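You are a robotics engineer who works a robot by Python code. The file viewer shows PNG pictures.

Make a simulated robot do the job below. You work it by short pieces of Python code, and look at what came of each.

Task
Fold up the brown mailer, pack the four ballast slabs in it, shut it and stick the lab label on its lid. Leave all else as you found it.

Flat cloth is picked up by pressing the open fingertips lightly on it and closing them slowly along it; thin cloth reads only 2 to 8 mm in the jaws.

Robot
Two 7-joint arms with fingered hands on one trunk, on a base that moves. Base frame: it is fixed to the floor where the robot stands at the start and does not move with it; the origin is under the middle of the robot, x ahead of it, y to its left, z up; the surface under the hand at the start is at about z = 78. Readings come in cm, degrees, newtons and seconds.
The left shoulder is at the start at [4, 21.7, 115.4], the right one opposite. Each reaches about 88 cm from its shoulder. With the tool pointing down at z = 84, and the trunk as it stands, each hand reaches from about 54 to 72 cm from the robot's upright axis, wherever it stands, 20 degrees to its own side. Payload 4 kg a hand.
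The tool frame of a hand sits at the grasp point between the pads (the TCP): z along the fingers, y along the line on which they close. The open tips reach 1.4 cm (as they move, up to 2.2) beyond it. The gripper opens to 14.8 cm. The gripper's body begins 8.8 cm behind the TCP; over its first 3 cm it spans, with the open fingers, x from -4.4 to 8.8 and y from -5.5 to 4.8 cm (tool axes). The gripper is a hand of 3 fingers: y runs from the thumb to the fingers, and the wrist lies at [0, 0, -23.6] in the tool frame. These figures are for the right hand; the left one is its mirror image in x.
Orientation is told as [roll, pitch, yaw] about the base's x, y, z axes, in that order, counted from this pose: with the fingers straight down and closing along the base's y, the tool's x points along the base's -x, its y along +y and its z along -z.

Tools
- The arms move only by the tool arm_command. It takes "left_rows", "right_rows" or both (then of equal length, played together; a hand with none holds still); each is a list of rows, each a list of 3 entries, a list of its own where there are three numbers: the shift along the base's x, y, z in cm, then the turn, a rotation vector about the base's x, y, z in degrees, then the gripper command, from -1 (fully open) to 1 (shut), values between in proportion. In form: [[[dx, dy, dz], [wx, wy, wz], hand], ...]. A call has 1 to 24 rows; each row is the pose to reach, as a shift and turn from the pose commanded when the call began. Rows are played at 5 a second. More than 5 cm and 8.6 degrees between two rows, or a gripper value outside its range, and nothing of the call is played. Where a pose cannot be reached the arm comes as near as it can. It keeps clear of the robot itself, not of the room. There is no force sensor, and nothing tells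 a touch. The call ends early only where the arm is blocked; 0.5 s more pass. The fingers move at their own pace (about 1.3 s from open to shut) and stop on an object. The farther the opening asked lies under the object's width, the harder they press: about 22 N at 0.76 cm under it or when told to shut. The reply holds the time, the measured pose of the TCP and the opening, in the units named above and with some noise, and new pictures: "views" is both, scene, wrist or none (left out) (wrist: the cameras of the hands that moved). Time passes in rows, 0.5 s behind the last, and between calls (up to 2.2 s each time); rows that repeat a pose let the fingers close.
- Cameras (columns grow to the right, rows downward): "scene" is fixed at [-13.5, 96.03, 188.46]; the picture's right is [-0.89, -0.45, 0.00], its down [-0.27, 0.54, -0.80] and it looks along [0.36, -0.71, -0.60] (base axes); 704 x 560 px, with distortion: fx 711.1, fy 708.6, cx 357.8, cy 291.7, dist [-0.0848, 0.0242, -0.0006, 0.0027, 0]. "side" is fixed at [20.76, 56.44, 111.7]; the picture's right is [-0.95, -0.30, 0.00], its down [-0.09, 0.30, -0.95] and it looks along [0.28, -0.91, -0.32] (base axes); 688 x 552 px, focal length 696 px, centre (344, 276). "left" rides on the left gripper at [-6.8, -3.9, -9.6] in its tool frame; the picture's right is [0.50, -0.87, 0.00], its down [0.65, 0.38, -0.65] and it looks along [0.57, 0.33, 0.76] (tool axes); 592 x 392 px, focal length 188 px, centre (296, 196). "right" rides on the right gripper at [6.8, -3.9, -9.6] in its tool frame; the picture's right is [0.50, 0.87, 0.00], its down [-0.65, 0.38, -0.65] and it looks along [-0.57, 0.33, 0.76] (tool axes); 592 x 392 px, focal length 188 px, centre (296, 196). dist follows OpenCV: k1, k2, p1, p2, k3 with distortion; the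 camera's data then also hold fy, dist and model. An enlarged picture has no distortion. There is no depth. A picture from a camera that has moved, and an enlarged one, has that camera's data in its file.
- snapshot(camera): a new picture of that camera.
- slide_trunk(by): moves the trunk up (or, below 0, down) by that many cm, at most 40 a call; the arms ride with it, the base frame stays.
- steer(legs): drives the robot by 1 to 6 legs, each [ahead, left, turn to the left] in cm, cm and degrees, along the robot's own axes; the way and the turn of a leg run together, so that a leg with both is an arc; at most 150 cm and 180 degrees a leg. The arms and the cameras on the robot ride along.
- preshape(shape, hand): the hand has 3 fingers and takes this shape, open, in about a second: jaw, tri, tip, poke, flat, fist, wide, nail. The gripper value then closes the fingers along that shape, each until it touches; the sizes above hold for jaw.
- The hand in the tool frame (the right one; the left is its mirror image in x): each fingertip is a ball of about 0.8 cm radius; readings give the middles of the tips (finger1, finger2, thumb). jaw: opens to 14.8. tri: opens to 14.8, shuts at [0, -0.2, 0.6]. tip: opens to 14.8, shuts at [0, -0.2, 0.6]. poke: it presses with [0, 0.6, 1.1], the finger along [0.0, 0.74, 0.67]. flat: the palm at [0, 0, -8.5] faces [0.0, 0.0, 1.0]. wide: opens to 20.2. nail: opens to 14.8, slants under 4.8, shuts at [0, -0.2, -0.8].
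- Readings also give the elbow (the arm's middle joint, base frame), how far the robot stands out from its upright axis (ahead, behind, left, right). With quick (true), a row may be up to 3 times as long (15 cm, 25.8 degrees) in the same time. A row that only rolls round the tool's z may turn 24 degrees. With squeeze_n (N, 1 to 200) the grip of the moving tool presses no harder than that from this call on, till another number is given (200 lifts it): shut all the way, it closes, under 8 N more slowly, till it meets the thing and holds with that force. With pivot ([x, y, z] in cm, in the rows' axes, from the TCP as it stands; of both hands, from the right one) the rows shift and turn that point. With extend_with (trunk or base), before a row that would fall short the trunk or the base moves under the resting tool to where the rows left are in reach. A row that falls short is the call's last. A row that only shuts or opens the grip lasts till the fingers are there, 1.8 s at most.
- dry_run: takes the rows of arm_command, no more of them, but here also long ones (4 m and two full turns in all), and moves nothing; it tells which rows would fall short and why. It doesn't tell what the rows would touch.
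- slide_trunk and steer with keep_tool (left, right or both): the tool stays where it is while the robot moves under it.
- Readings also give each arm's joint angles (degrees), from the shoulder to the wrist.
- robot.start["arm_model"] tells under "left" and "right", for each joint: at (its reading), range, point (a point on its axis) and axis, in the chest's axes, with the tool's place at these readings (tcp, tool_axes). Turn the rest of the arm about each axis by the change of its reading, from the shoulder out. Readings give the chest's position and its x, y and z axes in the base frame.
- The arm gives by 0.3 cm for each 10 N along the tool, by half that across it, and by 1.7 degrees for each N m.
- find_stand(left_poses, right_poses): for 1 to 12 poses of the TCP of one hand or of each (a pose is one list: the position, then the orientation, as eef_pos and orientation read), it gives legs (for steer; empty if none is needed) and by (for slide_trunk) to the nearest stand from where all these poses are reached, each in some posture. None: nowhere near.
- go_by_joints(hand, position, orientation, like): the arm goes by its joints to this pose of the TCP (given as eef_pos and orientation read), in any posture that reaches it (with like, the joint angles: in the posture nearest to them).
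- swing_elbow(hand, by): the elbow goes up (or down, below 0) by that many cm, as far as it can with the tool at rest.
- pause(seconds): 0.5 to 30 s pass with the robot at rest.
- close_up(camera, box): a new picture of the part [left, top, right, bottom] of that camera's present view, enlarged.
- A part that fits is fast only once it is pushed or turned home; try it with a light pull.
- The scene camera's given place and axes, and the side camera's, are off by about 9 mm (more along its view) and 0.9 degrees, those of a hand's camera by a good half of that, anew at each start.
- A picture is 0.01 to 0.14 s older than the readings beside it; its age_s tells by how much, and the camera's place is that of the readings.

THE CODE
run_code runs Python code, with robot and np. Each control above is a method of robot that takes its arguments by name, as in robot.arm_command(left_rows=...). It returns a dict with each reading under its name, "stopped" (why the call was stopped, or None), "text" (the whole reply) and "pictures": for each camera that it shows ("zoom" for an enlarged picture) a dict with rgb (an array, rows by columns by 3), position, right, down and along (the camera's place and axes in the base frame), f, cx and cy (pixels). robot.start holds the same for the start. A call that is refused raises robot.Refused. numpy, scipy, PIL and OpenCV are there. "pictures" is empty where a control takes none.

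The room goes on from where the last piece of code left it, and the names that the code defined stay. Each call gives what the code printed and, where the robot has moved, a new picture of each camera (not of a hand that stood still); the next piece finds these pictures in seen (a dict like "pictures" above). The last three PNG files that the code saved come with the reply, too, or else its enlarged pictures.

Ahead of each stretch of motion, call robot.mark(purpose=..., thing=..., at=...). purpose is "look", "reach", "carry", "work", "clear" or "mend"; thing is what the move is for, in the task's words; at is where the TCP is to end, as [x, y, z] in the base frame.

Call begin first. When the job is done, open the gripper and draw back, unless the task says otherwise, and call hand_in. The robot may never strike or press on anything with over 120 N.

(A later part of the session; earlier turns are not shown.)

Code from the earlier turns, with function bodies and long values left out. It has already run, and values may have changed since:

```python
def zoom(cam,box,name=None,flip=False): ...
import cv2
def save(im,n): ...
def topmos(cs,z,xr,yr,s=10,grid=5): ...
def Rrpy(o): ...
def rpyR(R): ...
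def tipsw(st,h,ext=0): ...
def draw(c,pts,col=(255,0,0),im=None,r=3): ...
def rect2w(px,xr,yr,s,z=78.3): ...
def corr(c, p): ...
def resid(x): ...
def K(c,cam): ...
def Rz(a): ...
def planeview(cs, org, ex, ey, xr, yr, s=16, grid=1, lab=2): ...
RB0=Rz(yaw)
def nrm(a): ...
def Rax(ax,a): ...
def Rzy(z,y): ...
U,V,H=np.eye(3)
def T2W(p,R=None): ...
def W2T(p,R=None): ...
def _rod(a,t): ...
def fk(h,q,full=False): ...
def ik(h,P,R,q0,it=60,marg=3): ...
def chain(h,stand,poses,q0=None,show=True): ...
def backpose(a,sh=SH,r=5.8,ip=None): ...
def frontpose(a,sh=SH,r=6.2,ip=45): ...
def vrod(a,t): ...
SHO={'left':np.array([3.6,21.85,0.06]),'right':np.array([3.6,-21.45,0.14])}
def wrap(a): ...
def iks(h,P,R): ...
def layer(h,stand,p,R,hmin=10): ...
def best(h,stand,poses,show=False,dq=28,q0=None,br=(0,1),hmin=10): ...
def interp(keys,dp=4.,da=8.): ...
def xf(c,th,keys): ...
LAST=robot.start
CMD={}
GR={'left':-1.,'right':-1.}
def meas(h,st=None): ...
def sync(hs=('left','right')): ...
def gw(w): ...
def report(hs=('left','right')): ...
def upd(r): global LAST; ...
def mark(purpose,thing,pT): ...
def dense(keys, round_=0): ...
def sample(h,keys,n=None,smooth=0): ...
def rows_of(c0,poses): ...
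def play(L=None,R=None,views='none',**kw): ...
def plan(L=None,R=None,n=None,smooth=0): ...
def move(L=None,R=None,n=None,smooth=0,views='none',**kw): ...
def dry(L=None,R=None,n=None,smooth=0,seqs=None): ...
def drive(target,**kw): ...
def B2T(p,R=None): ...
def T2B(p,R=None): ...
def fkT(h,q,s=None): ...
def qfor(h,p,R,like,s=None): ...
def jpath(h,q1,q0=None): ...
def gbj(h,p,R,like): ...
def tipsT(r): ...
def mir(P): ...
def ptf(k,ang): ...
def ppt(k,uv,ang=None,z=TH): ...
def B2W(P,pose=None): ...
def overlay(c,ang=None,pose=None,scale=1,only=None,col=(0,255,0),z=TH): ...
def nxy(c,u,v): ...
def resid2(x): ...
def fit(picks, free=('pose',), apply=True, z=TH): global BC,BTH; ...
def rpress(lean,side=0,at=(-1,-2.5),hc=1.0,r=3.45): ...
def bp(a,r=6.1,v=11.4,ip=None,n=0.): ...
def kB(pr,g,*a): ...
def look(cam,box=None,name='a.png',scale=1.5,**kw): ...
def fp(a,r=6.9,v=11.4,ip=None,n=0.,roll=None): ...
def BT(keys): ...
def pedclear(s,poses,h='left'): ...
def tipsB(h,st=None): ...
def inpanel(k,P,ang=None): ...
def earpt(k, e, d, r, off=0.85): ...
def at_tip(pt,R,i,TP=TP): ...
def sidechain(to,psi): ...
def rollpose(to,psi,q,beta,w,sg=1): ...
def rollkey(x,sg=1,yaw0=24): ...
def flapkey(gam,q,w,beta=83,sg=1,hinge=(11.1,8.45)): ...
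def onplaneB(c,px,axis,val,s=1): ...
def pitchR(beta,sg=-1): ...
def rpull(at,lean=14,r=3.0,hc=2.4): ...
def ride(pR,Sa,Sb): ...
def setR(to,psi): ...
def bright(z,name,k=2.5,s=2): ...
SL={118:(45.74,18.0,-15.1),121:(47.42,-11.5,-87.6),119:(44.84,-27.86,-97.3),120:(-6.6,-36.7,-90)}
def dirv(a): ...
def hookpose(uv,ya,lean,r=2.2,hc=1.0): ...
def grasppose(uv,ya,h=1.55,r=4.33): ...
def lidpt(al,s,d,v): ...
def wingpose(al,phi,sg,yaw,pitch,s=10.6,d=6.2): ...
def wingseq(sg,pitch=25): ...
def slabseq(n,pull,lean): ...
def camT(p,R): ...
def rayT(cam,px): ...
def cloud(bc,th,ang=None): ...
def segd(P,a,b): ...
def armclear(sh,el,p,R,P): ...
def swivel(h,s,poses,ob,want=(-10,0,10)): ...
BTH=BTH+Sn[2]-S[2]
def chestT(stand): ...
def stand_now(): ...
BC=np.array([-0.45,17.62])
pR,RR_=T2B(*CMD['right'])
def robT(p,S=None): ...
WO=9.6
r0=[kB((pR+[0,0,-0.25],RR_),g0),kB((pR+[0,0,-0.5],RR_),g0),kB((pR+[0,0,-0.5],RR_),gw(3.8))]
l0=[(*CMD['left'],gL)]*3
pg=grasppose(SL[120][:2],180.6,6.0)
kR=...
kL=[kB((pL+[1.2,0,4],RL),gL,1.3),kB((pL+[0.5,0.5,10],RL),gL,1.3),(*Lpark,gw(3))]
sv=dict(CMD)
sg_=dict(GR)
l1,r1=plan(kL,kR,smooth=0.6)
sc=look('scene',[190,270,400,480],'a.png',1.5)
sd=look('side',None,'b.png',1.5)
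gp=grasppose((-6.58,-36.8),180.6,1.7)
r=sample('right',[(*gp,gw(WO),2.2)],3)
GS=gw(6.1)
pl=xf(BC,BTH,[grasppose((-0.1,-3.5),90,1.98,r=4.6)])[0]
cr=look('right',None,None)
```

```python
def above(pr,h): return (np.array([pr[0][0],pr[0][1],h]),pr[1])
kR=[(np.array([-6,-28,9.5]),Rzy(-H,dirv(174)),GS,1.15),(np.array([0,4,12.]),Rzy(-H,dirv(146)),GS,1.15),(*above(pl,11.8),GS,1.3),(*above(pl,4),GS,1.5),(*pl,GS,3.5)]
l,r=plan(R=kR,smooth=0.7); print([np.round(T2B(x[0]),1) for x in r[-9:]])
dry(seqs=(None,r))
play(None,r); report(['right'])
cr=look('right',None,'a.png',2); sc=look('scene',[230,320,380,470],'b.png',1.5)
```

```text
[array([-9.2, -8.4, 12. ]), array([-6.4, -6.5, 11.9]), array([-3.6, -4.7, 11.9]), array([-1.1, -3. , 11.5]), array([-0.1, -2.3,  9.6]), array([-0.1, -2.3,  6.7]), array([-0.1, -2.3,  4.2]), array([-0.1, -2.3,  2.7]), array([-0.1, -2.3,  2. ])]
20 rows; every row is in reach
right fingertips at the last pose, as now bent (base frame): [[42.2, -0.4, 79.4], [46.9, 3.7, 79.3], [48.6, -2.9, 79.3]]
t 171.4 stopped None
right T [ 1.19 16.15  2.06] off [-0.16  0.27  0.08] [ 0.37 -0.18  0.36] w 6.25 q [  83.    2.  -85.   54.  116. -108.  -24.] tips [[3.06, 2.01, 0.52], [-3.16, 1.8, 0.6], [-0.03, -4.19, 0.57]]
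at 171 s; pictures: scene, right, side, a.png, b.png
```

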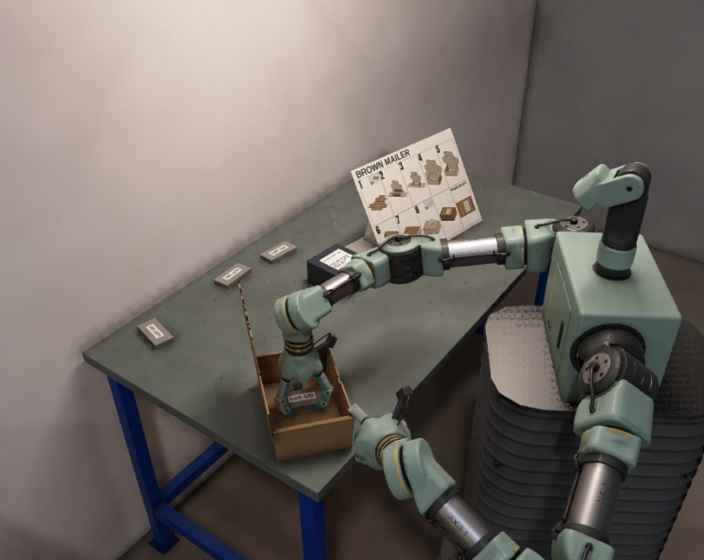

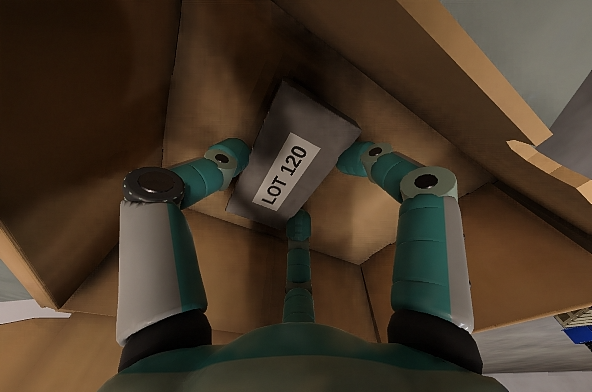

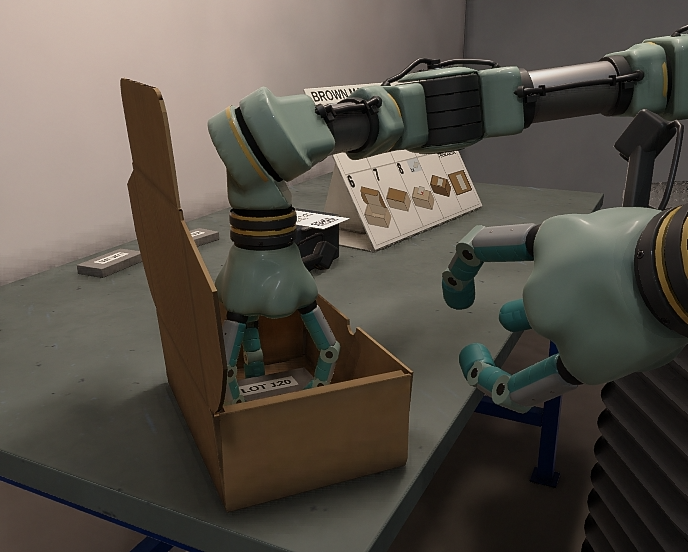

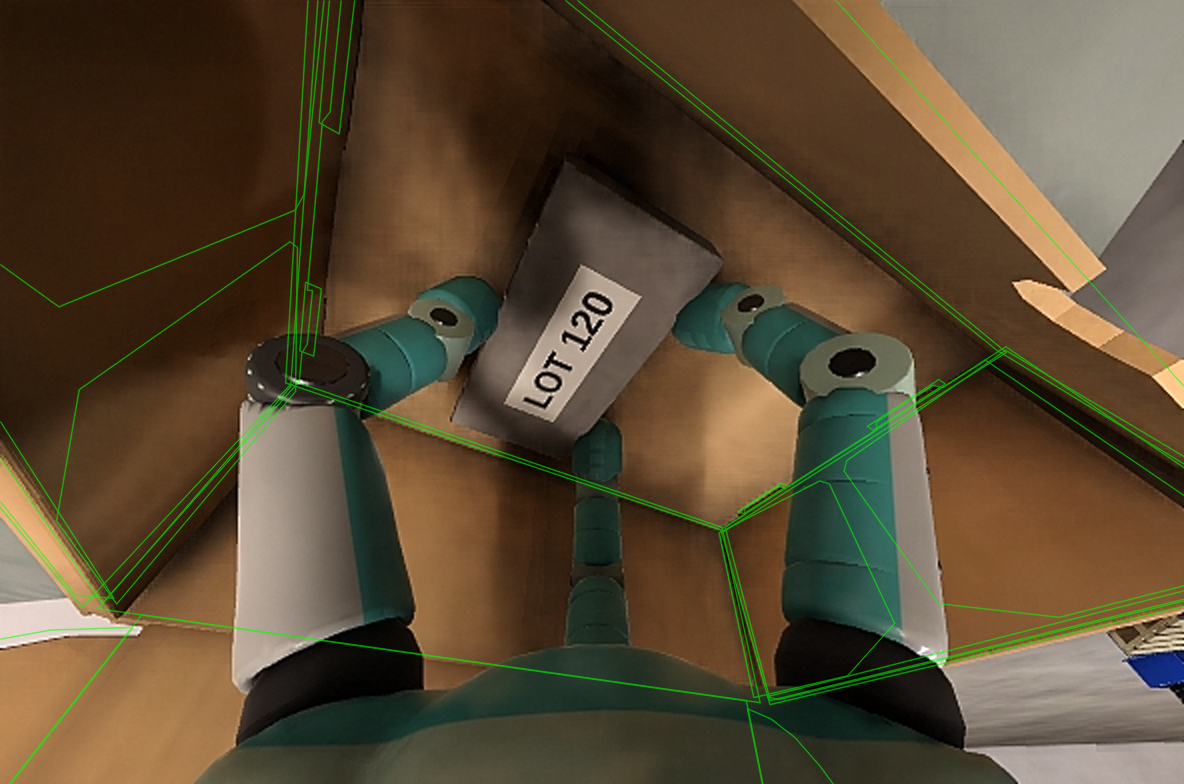

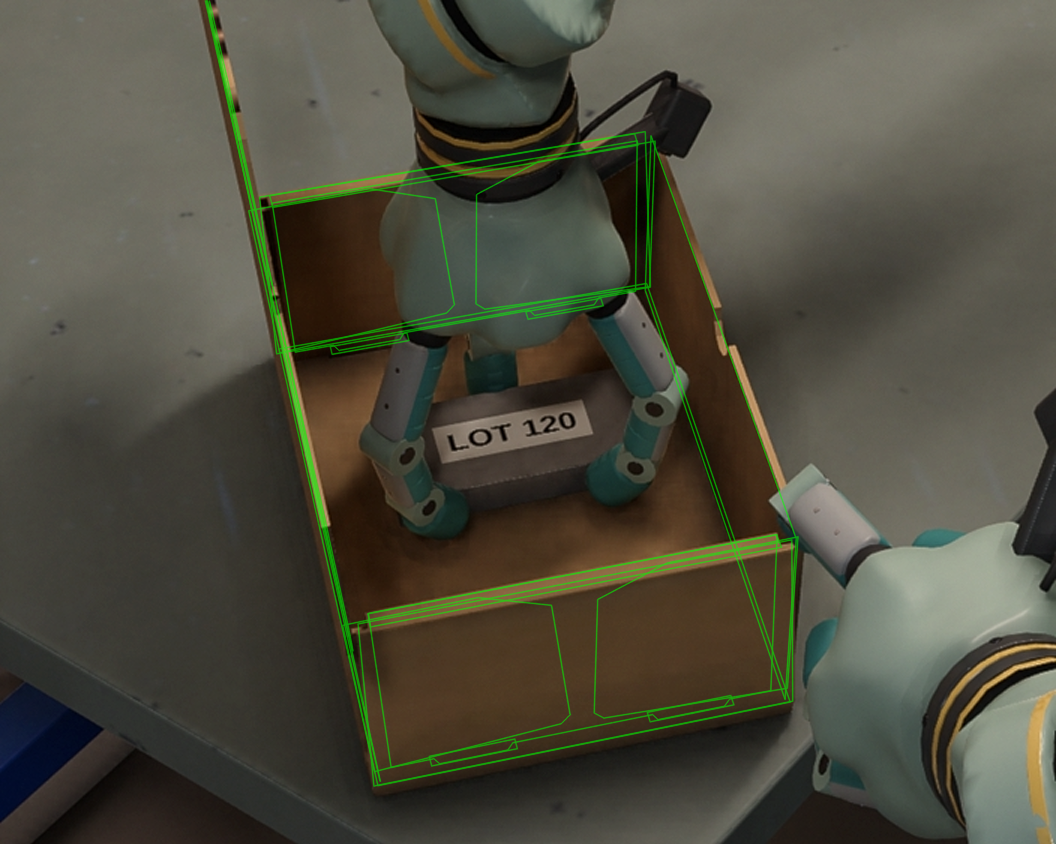

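```python
def ext(hd): t=np.radians(hd); return 14.6*abs(np.cos(t))+8.2*abs(np.sin(t))+8
def arcs(Sa,Sb,n=8):
    dt=Sb[2]-Sa[2]; d=np.array(Sb[:2])-Sa[:2]; out=[]
    if abs(dt)<0.5: return [[*(np.array(Sa[:2])+d*f),Sa[2]+dt*f,Sb[3]] for f in np.linspace(0,1,n+1)]
    pole=(np.array(Sa[:2])+Sb[:2])/2+np.array([-d[1],d[0]])/2/np.tan(np.radians(dt/2))
    return [[*(pole+(Rz(dt*f)@np.r_[np.array(Sa[:2])-pole,0])[:2]),Sa[2]+dt*f,Sb[3]] for f in np.linspace(0,1,n+1)]
def swivel(h,s,poses,ob,ws=(-40,-10,25)):
    cc,Rc=chestT(s); sh=cc+Rc@SHO[h]
    for p,R in poses:
        L=layer(h,s,p,R)
        if L is None: print(np.round(p,1),'out of reach'); continue
        Q,m,ET=L; wr=p-23.55*R[:,2]; ax=nrm(wr-sh); sg=1 if h=='right' else -1; out=nrm(np.cross(ax,H))*sg; up=np.cross(out,ax)*sg
        ang=np.degrees(np.arctan2((ET-sh)@up,(ET-sh)@out)); txt=''
        for w in ws:
            j=np.abs(ang-w).argmin(); txt+=' |%d: m%3.0f lid%4.1f card%4.1f'%(w,max(m[1,j],m[3,j]),armclear(sh,ET[j],p,R,ob['lid']),armclear(sh,ET[j],p,R,ob['card']))
        j=np.abs(ang-ws[1]).argmin(); b=1 if m[1,j]>m[3,j] else 3; print(np.round(p),'D%.1f'%np.linalg.norm(wr-sh),np.round(Q[b,j]).astype(int),txt)
ob=cloud(BC,BTH); S=stand_now(); S[3]=113.8; A=[-36.8,1.5,80,113.8]; Bs=[-37.0,-20,78,113.8]
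keep=(np.array([20.5,-4,12.5]),Rzy(-H,dirv(112)))
for s in arcs(S,A,4): print(np.round(s,1),'gap %.1f'%(-16-s[0]-ext(s[2])),end=' '); swivel('right',s,[keep],ob)
g118=grasppose(np.array(SL[118][:2])+dirv(164.9)[:2]*0.6,74.9,1.7,4.6)
swivel('right',A,[(np.array([30,-1,11.]),Rzy(-H,dirv(98))),(np.array([39,7,9.]),Rzy(-H,dirv(85))),above(g118,6),g118],ob)
print('B'); g121=grasppose(SL[121][:2],182.4,1.7,4.6); g119=grasppose(SL[119][:2],172.7,1.7,4.6)
plL=xf(BC,BTH,[grasppose((-0.1,3.7),90,1.98,r=4.6)])[0]
swivel('right',Bs,[(np.array([40,-2,8.]),Rzy(-H,dirv(75))),(np.array([22,-4,12.]),Rzy(-H,dirv(105))),(np.array([8,3,12.]),Rzy(-H,dirv(130))),above(plL,12),plL,(np.array([22,-6,12.]),Rzy(-H,dirv(165))),above(g121,6),g121,above(g119,10),g119],ob)
```

```text
[-50.7 -14.3  30.6 113.8] gap 10.0 [20. -4. 12.] D63.2 [  87   20  -79   35  118 -114  -30]  |-40: m 20 lid11.2 card27.2 |-10: m 20 lid11.2 card27.3 |25: m 19 lid11.2 card29.5
[-46.  -11.6  43.  113.8] gap 5.8 [20. -4. 12.] D53.5 [  81   53  -74   80  124 -120   -3]  |-40: m -2 lid11.2 card15.9 |-10: m 40 lid11.2 card16.2 |25: m 18 lid11.2 card22.5
[-42.   -7.9  55.3 113.8] gap 3.0 [20. -4. 12.] D44.8 [  52   79  -46  104  127 -122    8]  |-40: m-90 lid11.2 card11.8 |-10: m 37 lid11.2 card11.9 |25: m 34 lid11.2 card20.7
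[-38.9  -3.5  67.7 113.8] gap 1.8 [20. -4. 12.] D38.4 [ 112  111 -104  119  130 -124    8]  |-40: m-90 lid11.2 card11.6 |-10: m 25 lid11.2 card12.0 |25: m 25 lid11.2 card21.5
[-36.8   1.5  80.  113.8] gap 2.2 [20. -4. 12.] D35.9 [ 100  139  -90  125  131 -124   -3]  |-40: m-90 lid11.2 card15.0 |-10: m  8 lid11.2 card16.6 |25: m  8 lid11.2 card25.3
[30. -1. 11.] D45.1 [ 104  126  -95  103  125 -121    0]  |-40: m-90 lid11.9 card17.2 |-10: m 21 lid11.9 card16.0 |25: m 21 lid11.9 card23.1
[39.  7.  9.] D54.5 [ 118  108 -110   76  119 -116    3]  |-40: m 11 lid12.6 card24.7 |-10: m 37 lid15.0 card22.1 |25: m 33 lid15.0 card26.6
[45. 19.  6.] D63.4 [  57   75  -49   32  112 -106   -7]  |-40: m 17 lid 2.6 card40.1 |-10: m 17 lid 5.8 card39.1 |25: m 17 lid 7.8 card40.2
[45. 19.  2.] D64.0 [  52   71  -46   26  109 -100  -13]  |-40: m 11 lid 0.9 card41.2 |-10: m 11 lid 3.1 card40.5 |25: m 11 lid 5.2 card41.3
B
[40. -2.  8.] D58.6 [  30   80  -23   61  116 -112   15]  |-40: m 28 lid20.0 card13.1 |-10: m 46 lid20.0 card11.8 |25: m 21 lid20.0 card16.1
[22. -4. 12.] D40.9 [ 129  102 -121  113  128 -123   28]  |-40: m-90 lid11.3 card 7.1 |-10: m 26 lid11.3 card 5.3 |25: m 31 lid11.3 card16.6
[ 8.  3. 12.] D33.4 [  38   79  -33  130  130 -124   37]  |-40: m-90 lid 8.9 card14.9 |-10: m 14 lid 8.9 card12.8 |25: m 14 lid 8.9 card22.8
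[-4. 20. 12.] D42.9 [  79   47  -75  109  127 -122   40]  |-40: m-90 lid 3.6 card34.9 |-10: m 35 lid 3.6 card34.8 |25: m 21 lid 3.6 card38.6
[-4. 20.  2.] D44.2 [  66   46  -75  106  110 -112   32]  |-40: m 12 lid 2.9 card31.0 |-10: m 38 lid 2.9 card32.8 |25: m 22 lid 2.9 card38.0
[22. -6. 12.] D40.2 [ 121  105 -114  115  128 -123  -33]  |-40: m-90 lid13.3 card 5.6 |-10: m 29 lid13.3 card 4.6 |25: m 29 lid13.3 card16.2
[ 46. -12.   6.] D62.6 [  22   81  -15   40  113 -107 -118]  |-40: m 25 lid27.5 card12.1 |-10: m 25 lid30.0 card11.1 |25: m 12 lid30.5 card13.3
[ 46. -12.   2.] D63.2 [  24   77  -17   35  109 -101 -123]  |-40: m 20 lid26.3 card12.7 |-10: m 20 lid28.5 card11.8 |25: m 20 lid28.9 card13.1
[ 44. -28.  10.] D59.4 [ 109  110 -100   57  118 -114 -109]  |-40: m 24 lid39.8 card 3.1 |-10: m 37 lid41.7 card 3.7 |25: m 27 lid41.7 card 8.1
[ 44. -28.   2.] D60.3 [ 128  112 -121   53  109 -104 -117]  |-40: m 37 lid38.6 card 2.9 |-10: m 26 lid41.1 card 2.0 |25: m 30 lid41.1 card 3.9
at 171 s; pictures: none, as the robot has not moved
```

```python
keep=(np.array([19.3,-1.5,12.5]),Rzy(-H,dirv(112)))
mark('clear','ballast slab',above(pl,12)[0])
play(None,[(*CMD['right'],gw(8.0))])
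r=upd(robot.slide_trunk(by=5)); sync(); report(); print(stand_now())
mark('reach','ballast slab',above(g118,6)[0])
kR=[(*above(CMD['right'],11.6),gw(8.0),1.2),(CMD['right'][0]*[1,1,0]+[2.5,-2.5,12.5],CMD['right'][1],gw(8.0)),(*keep,gw(WO))]
dry(R=kR,smooth=0.5)
move(R=kR,smooth=0.5); report(['right'])
sc=look('scene',[230,320,380,470],'a.png',1.5)
```

```text
t 174.6 stopped None
left T [-22.1   25.85  21.81] off [0. 0. 0.] [0. 0. 0.] w 2.62 q [ 38.  67. -29. 121. 125. -62.  75.] tips [[-1.88, 1.15, 0.59], [1.93, 1.14, 0.7], [0.05, -2.16, 0.57]]
right T [ 1.08 15.8   6.93] off [0. 0. 0.] [0. 0. 0.] w 8.01 q [  83.    3.  -85.   55.  116. -108.  -23.] tips [[4.11, 2.38, 0.7], [-4.09, 2.48, 0.57], [0.01, -4.81, 0.66]]
[np.float64(-50.671264141164336), np.float64(-14.216985908463858), np.float64(30.612706704953155), 113.5]
8 rows; every row is in reach
right fingertips at the last pose, as now bent (base frame): [[56.6, -18.2, 89.8], [64.6, -16.4, 89.8], [62.2, -24.3, 89.8]]
t 177.4 stopped None
right T [19.49 -1.46 12.5 ] off [0.19 0.04 0.  ] [-0.06 -0.13  0.11] w 9.46 q [  88.   18.  -81.   37.  120. -115.  -25.] tips [[4.71, 2.73, 0.6], [-4.81, 2.88, 0.62], [0.02, -5.59, 0.56]]
at 177 s; pictures: scene, right, left, side, a.png
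```

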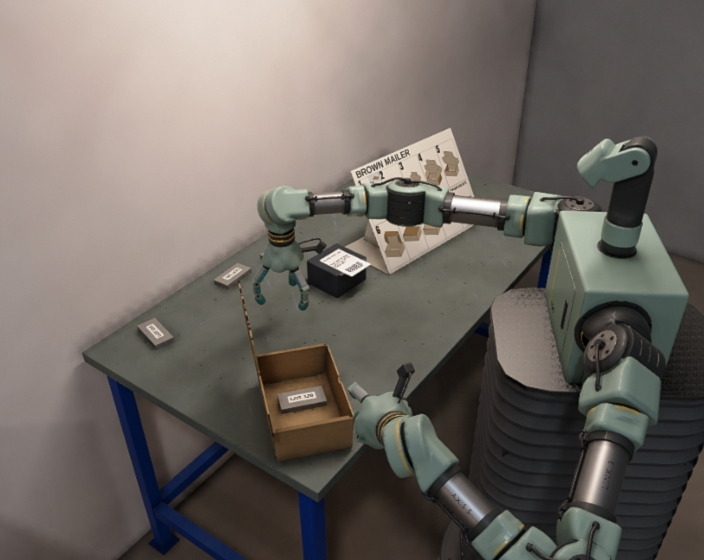

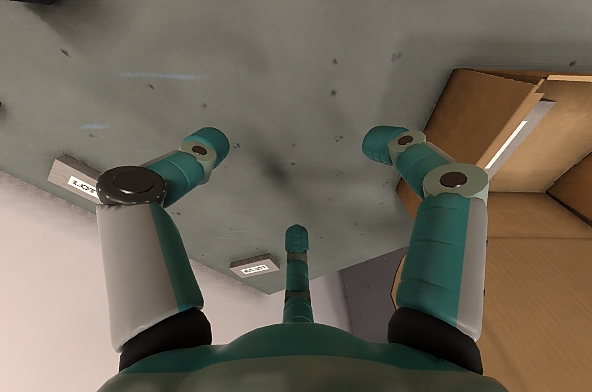

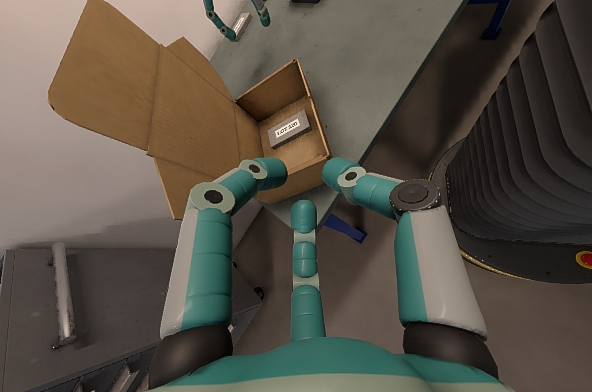

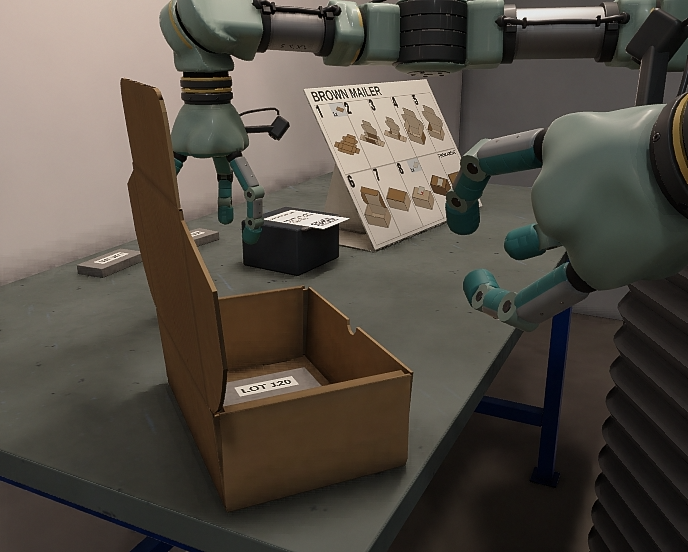

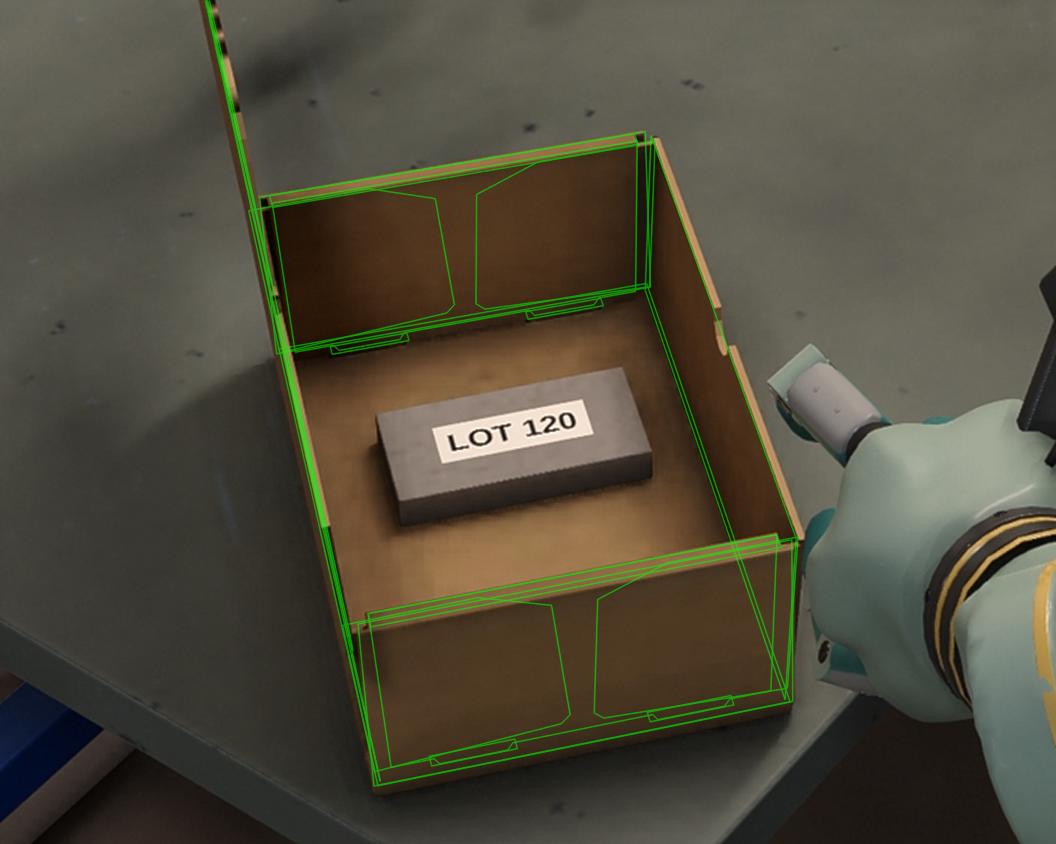

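```python
r=drive([-36.7,1.5,80],keep_tool='right'); sync(); report(); print(r['text'][-700:])
bright(zoom('scene',[250,200,704,560]),'a.png',1.5,1.5)
```

```text
[np.float64(-37.16681391234966), np.float64(1.2849728070490771), np.float64(79.81270670495316), 113.73] None
t 184.9 stopped None
left T [-48.93  49.59  21.92] off [0. 0. 0.] [0. 0. 0.] w 2.62 q [ 38.  67. -29. 120. 125. -62.  75.] tips [[-1.88, 1.15, 0.59], [1.93, 1.14, 0.7], [0.05, -2.16, 0.57]]
right T [19.3  -1.74 12.49] off [0. 0. 0.] [0. 0. 0.] w 9.46 q [  90.  136.  -89.  128.  126. -110.   -4.] tips [[4.71, 2.73, 0.6], [-4.92, 2.86, 0.56], [0.02, -5.59, 0.56]]
5, 0.59], [1.93, 1.14, 0.7], [0.05, -2.16, 0.57]]
left_joint angles: [38.0, 66.7, -29.4, 120.0, 125.3, -62.2, 74.6]
left_elbow: [-40.89, 23.96, 102.85]
right_eef_pos: [60.96, -19.92, 90.42]
right_orientation: [0.2, -0.1, 12.7]
right_grip_width: 9.46
right_shape: jaw
right_fingertips: [[4.71, 2.73, 0.6], [-4.92, 2.86, 0.56], [0.02, -5.59, 0.56]]
right_joint angles: [89.7, 135.9, -89.4, 127.9, 125.8, -109.6, -4.3]
right_elbow: [45.38, -43.58, 114.05]
trunk travel left (down, up): [-30.9, 19.7]
robot x, y, heading: [5.3, -8.81, 71.0]
stands out: [49.1, 27.6, 62.5, 62.0]
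chest position: [5.62, -8.28, 113.73]
chest axes: [[0.3252, 0.9457, -0.0011], [-0.9457, 0.3252, 0.0003], [0.0006, 0.001, 1.0]]
at 185 s; pictures: scene, left, side, a.png
```

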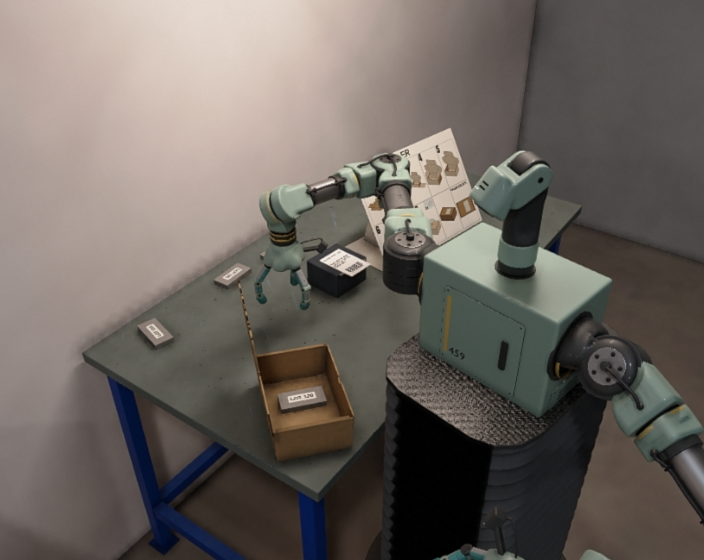

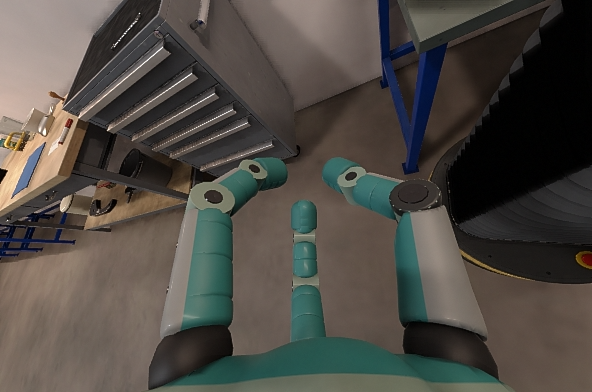

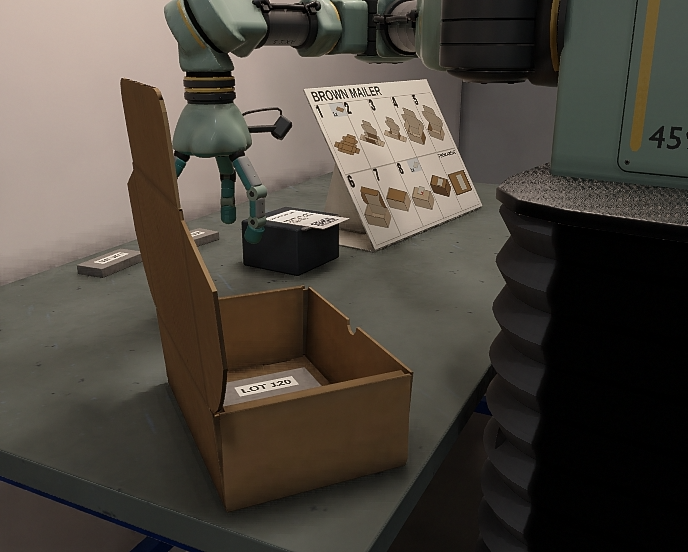

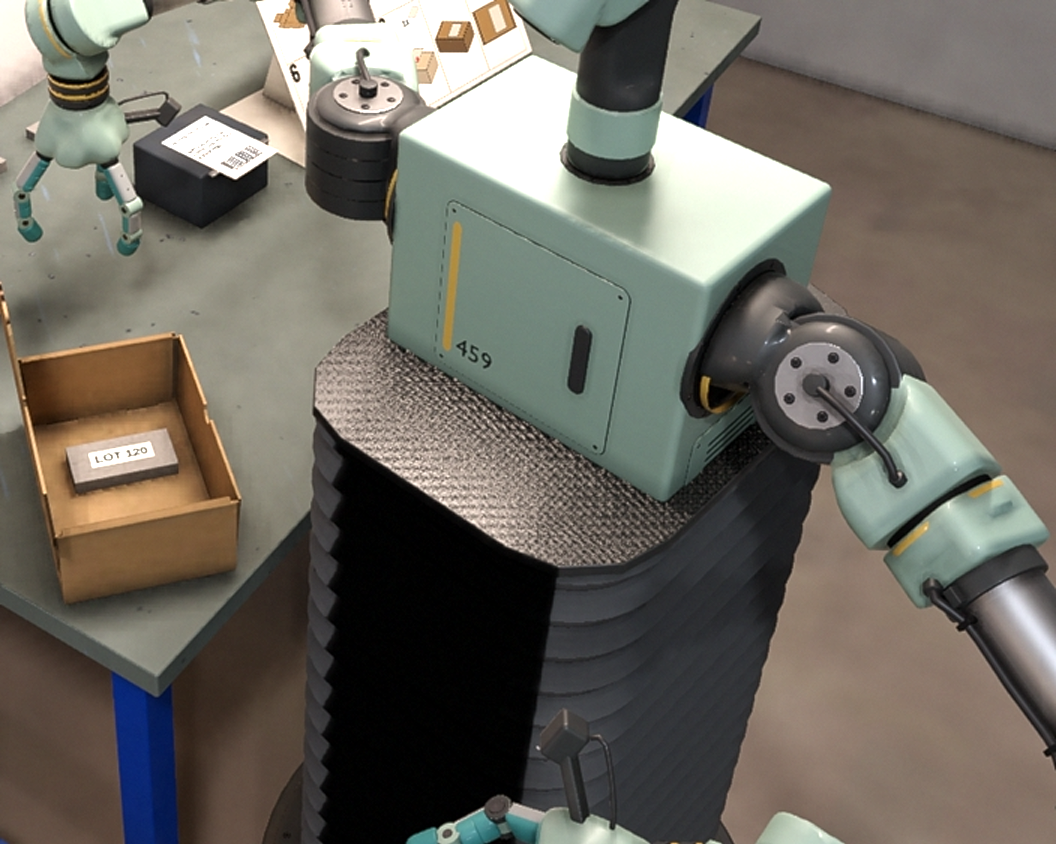

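```python
def leaned(pr,toward,lean):
    ax=np.cross(H,dirv(toward)); return pr[0],Rax(ax,lean)@pr[1]
g118=leaned(grasppose(np.array(SL[118][:2])+dirv(164.9)[:2]*0.7,74.9,1.72,4.6),164.9,2.0); print(g118[1][:,2])
kR=[(np.array([31,2,11.]),Rzy(-H,dirv(96)),gw(WO)),(np.array([40,11,8.]),Rzy(-H,dirv(82)),gw(WO),1.2),(*above(g118,5.5),gw(WO),1.5)]
dry(R=kR+[(*g118,gw(WO))],smooth=1)
swivel('right',stand_now(),[above(g118,5.5),g118],ob)
```

```text
[ 0.03 -0.01 -1.  ]
12 rows; every row is in reach
right fingertips at the last pose, as now bent (base frame): [[86.6, 1.5, 78.9], [95.5, -2.4, 79.2], [87.6, -8.1, 79.0]]
[45. 19.  6.] D63.1 [  54   75  -47   35  110 -104   -5]  |-40: m 20 lid 2.2 card39.5 |-10: m 20 lid 5.8 card38.4 |25: m 20 lid 8.1 card39.6
[45. 19.  2.] D63.7 [ 50  72 -44  30 106 -99 -10]  |-40: m 15 lid 0.7 card40.3 |-10: m 15 lid 3.5 card39.5 |25: m 15 lid 6.0 card40.4
at 185 s; pictures: scene, side
```

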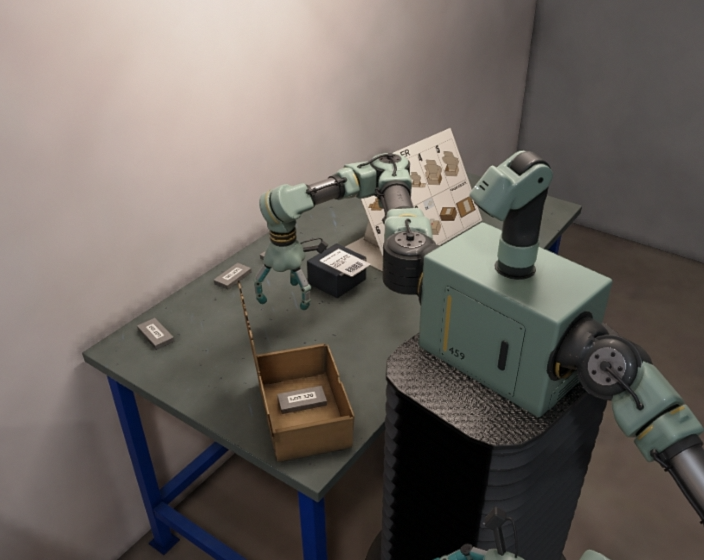

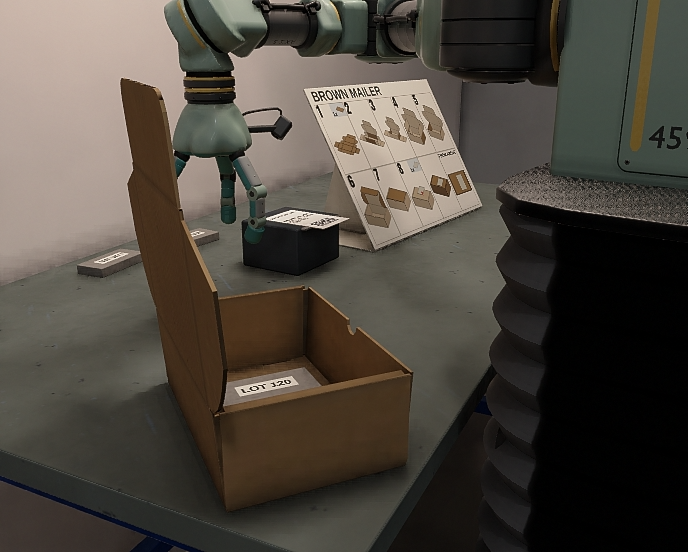

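```python
move(R=kR,smooth=1); report(['right']); print(W2T(LAST['right_elbow']),stand_now())
def slabview(n,name='a.png'):
    u,v,a=SL[n]; c=look('right',None,None); im=planeview([c],T2W([0,0,1.65]),RB0@U,RB0@V,(u-7,u+7),(v-7,v+7),s=55,grid=0)
    pts=[np.array([u,v,0])+dirv(a)*i*4.96+dirv(a+90)*j*2.46 for i,j in((1,1),(1,-1),(-1,-1),(-1,1))]
    cv2.polylines(im,[np.int32([[(v+7-p[1])*55,(u+7-p[0])*55] for p in pts])],True,(0,255,0),1); save(im,name)
slabview(118)
sd=look('side',[60,40,360,280],'b.png',1.3)
```

```text
t 188.5 stopped None
right T [45.32 19.44  5.48] off [-0.05  0.14 -0.02] [0.15 0.17 0.12] w 9.46 q [  84.   79. -102.   39.  129.  -92.   -9.] tips [[4.71, 2.73, 0.6], [-4.92, 2.86, 0.56], [0.02, -5.59, 0.56]]
[21.26  4.62 34.24] [np.float64(-36.9684853820264), np.float64(1.3764375218838962), np.float64(79.81270670495316), 113.93]
at 189 s; pictures: scene, right, side, a.png, b.png
```

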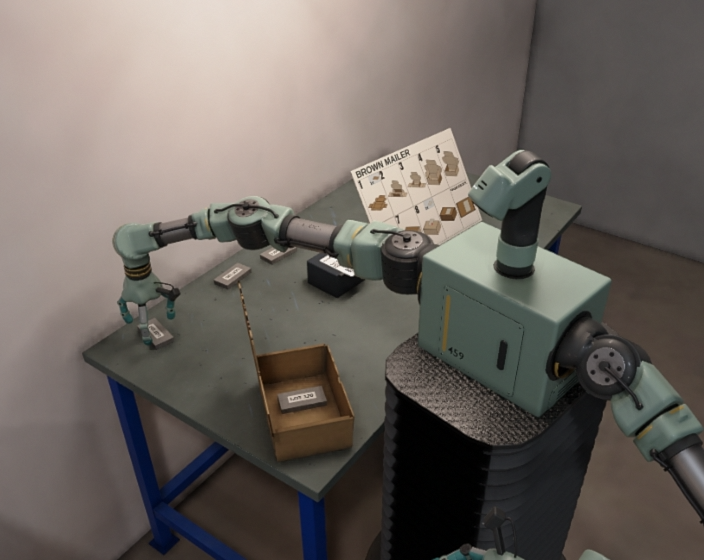

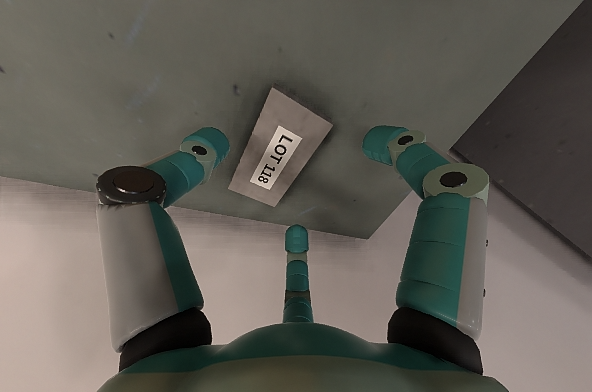

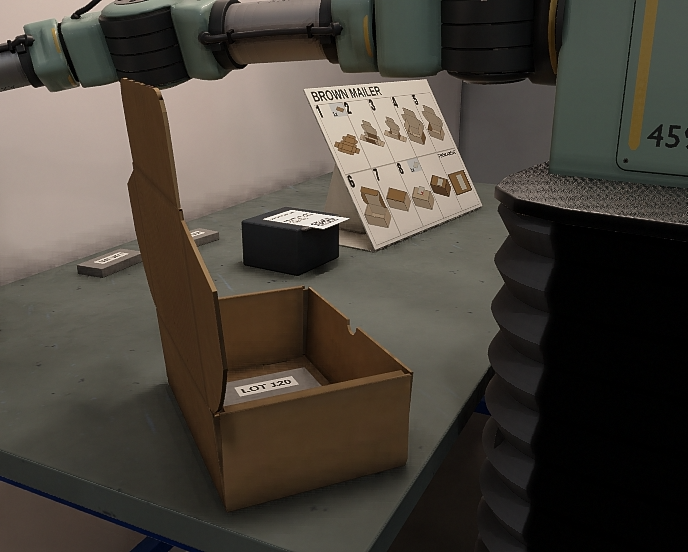

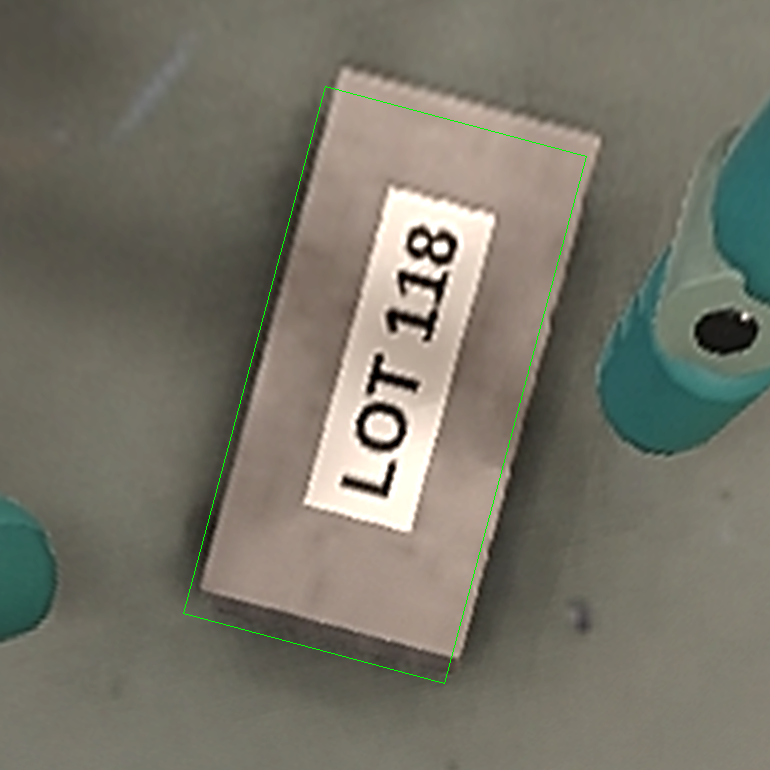

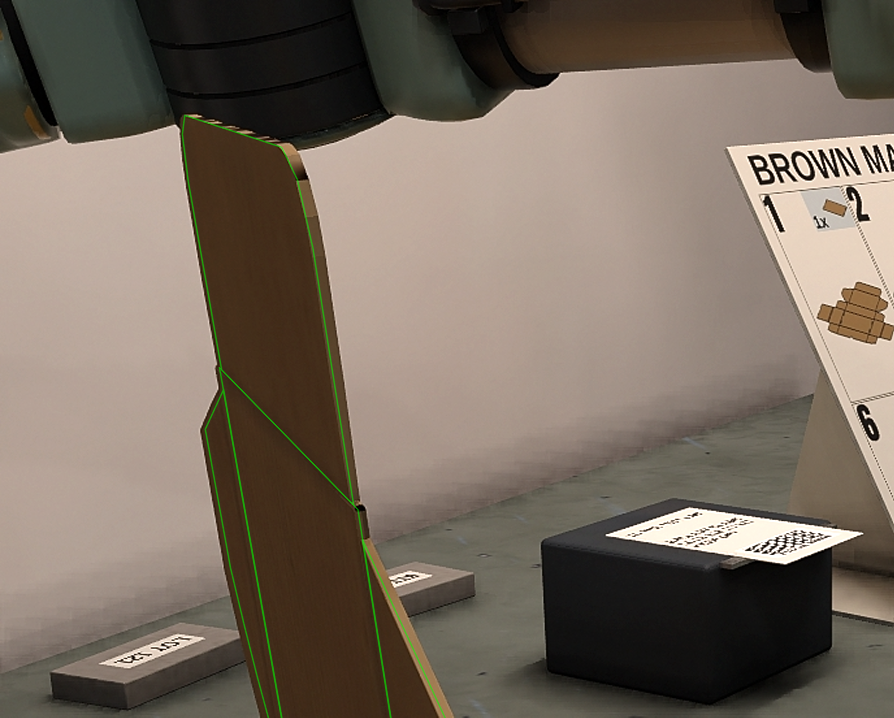

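```python
SL[118]=(46.12,17.75,-15.1); GS=gw(5.7)
g118=leaned(grasppose(np.array(SL[118][:2])+dirv(164.9)[:2]*0.7,74.9,1.7,4.6),164.9,2.0)
def placepose(g,n,ya,uv,dh):
    # slab n was grasped by pose g, with the tool's y along ya; put its centre at uv of the box, long side along the box's u
    Q=Rz(BTH+90-ya); c=np.r_[SL[n][:2],0]
    return B2T([uv[0],uv[1],dh])+Q@(g[0]-c),Q@g[1]
r=sample('right',[(*g118,gw(WO),2.2)],3)
dry(seqs=(None,r))
mark('reach','ballast slab',g118[0])
play(None,r+[(*g118,GS)]); report(['right'])
print([np.round(W2T(t),2) for t in tipsw(LAST,'right')])
pl=placepose(g118,118,74.9,(0.2,3.9),0.27)
mark('carry','ballast slab',pl[0])
play(None,[(g118[0]+d_,g118[1],GS) for d_ in([0,0,0.5],[0,0,1.8],[-0.5,-0.3,4],[-1.8,-1,6.3],[-2.6,-1.5,7.3])]); report(['right'])
cr=look('right',None,None); bright(cr,'a.png',1.2)
```

```text
3 rows; every row is in reach
right fingertips at the last pose, as now bent (base frame): [[87.0, 1.2, 78.8], [95.8, -2.7, 79.2], [88.0, -8.4, 79.0]]
t 190.9 stopped None
right T [45.7  19.12  1.69] off [-0.04  0.08 -0.01] [0.15 0.17 0.12] w 5.65 q [  75.   75. -101.   32.  134.  -86.  -16.] tips [[1.79, 1.75, 0.28], [-1.78, 1.75, 0.33], [0.05, -4.25, 0.62]]
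[array([44.43, 21.27,  1.36]), array([47.88, 20.35,  1.42]), array([44.57, 15.02,  1.06])]
t 192.5 stopped None
right T [43.01 17.66  8.93] off [-0.13  0.12 -0.07] [0.15 0.17 0.02] w 6.07 q [ 89.  88. -97.  56. 123. -99.   4.] tips [[2.76, 1.7, 0.47], [-2.77, 1.71, 0.53], [-0.04, -4.33, 0.65]]
at 192 s; pictures: scene, right, side, a.png
```

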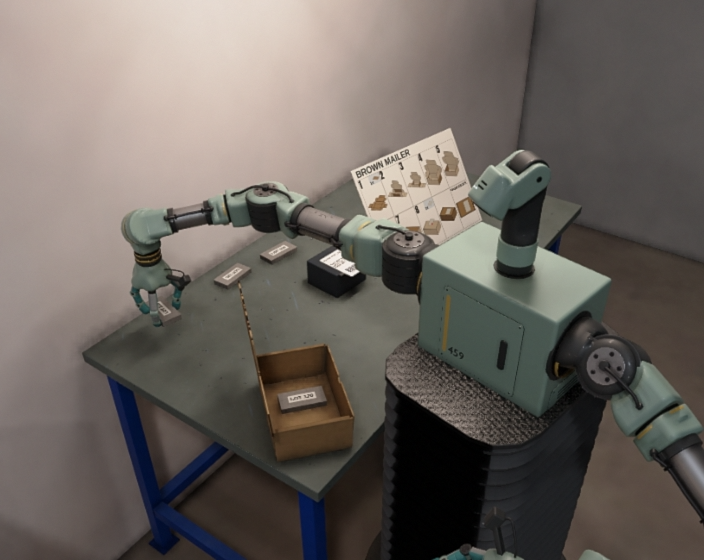

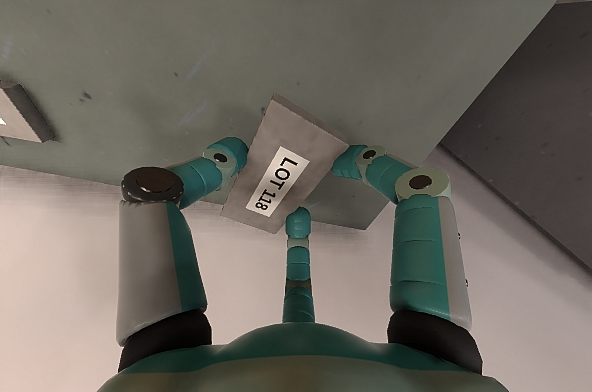

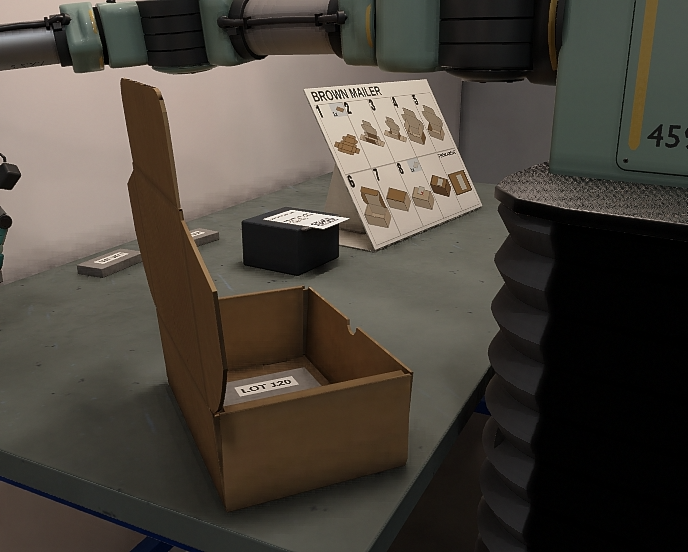

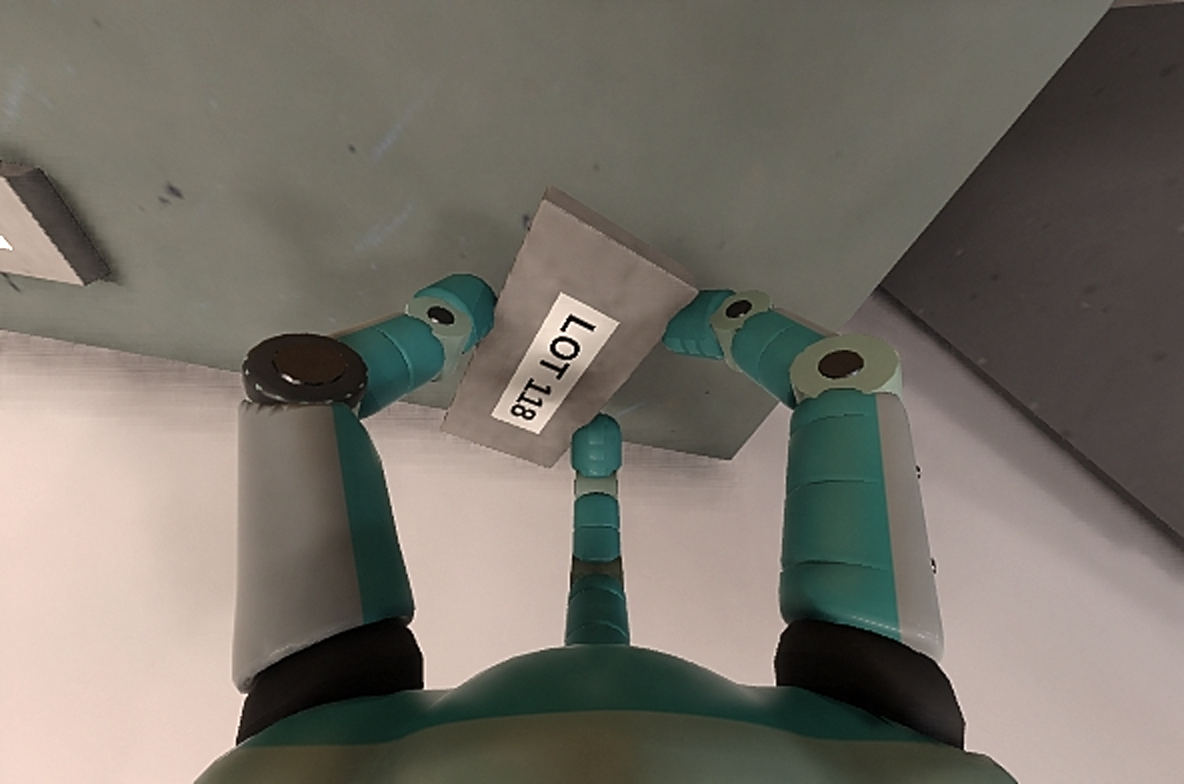

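```python
r=drive([-36.9,-14.5,79.8]); sync(); report(['right'])
S=stand_now()
kR=[(np.array([27,-3,11.]),Rzy(-H,dirv(98)),GS,1.15),(np.array([12,1,12.]),Rzy(-H,dirv(122)),GS,1.15),(B2T([-1.5,-3,12]),pl[1],GS,1.15),(*above(pl,11.6),GS,1.3),(*above(pl,4),GS,1.5),(*pl,GS,3.5)]
l,r=plan(R=kR,smooth=0.8); swivel('right',S,[x[:2] for x in r[::2]],ob); dry(seqs=(None,r)); print(T2B(pl[0]))
```

```text
[np.float64(-36.97742545560051), np.float64(-14.492271312645915), np.float64(80.01270670495316), 113.95] None
t 194.6 stopped None
right T [43.23  1.89  8.85] off [0. 0. 0.] [0. 0. 0.] w 6.11 q [  89.   88.  -97.   56.  123. -100.    4.] tips [[2.68, 1.67, 0.5], [-2.77, 1.71, 0.53], [-0.04, -4.33, 0.65]]
[41.  1.  9.] D58.2 [  -4   82   12   62  115 -113   10]  |-40: m 27 lid19.0 card17.3 |-10: m 47 lid19.0 card15.8 |25: m 31 lid19.0 card20.0
[34. -1. 10.] D51.0 [ 128  104 -121   87  120 -118   17]  |-40: m -2 lid14.6 card12.7 |-10: m 26 lid14.6 card10.4 |25: m 37 lid14.6 card17.6
[27. -3. 11.] D44.0 [ 116  110 -109  106  125 -121   21]  |-40: m-90 lid11.5 card 9.8 |-10: m 37 lid11.5 card 7.9 |25: m 35 lid11.5 card17.3
[20. -1. 11.] D37.6 [ 117  110 -110  121  128 -123   26]  |-40: m-90 lid 8.1 card10.1 |-10: m 23 lid 8.1 card 7.9 |25: m 23 lid 8.1 card18.6
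[13.  1. 12.] D32.2 [ 125  105 -119  133  130 -124   32]  |-40: m-90 lid 7.5 card12.6 |-10: m 11 lid 7.5 card 9.7 |25: m 11 lid 7.5 card20.7
[ 8.  6. 12.] D30.7 [   0   81    6  136  130 -124   39]  |-40: m-90 lid 6.8 card19.1 |-10: m  8 lid 6.8 card16.0 |25: m  8 lid 6.8 card25.4
[ 3. 12. 12.] D31.6 [  58   74  -54  134  129 -124   43]  |-40: m-90 lid 5.8 card26.7 |-10: m 10 lid 5.8 card24.4 |25: m 10 lid 5.8 card32.1
[-2. 17. 12.] D33.9 [  71   62  -68  129  128 -124   48]  |-40: m-90 lid 4.5 card33.4 |-10: m 15 lid 4.5 card32.3 |25: m 11 lid 4.5 card38.6
[-5. 20.  9.] D35.9 [  71   55  -71  125  122 -122   49]  |-40: m-90 lid 3.8 card35.8 |-10: m 19 lid 3.8 card36.0 |25: m 16 lid 3.8 card41.3
[-5. 20.  4.] D36.8 [  62   54  -70  123  112 -118   44]  |-40: m-90 lid 3.4 card33.0 |-10: m 21 lid 3.4 card34.8 |25: m 18 lid 3.4 card41.0
[-5. 20.  2.] D37.4 [  58   54  -70  122  108 -116   42]  |-40: m-90 lid 3.5 card31.9 |-10: m 22 lid 3.5 card34.2 |25: m 19 lid 3.5 card40.9
21 rows; every row is in reach
right fingertips at the last pose, as now bent (base frame): [[37.5, 5.0, 79.5], [41.7, 8.6, 79.7], [43.5, 2.2, 79.5]]
[-0.5   5.05  1.97]
at 195 s; pictures: scene, right, left, side
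```

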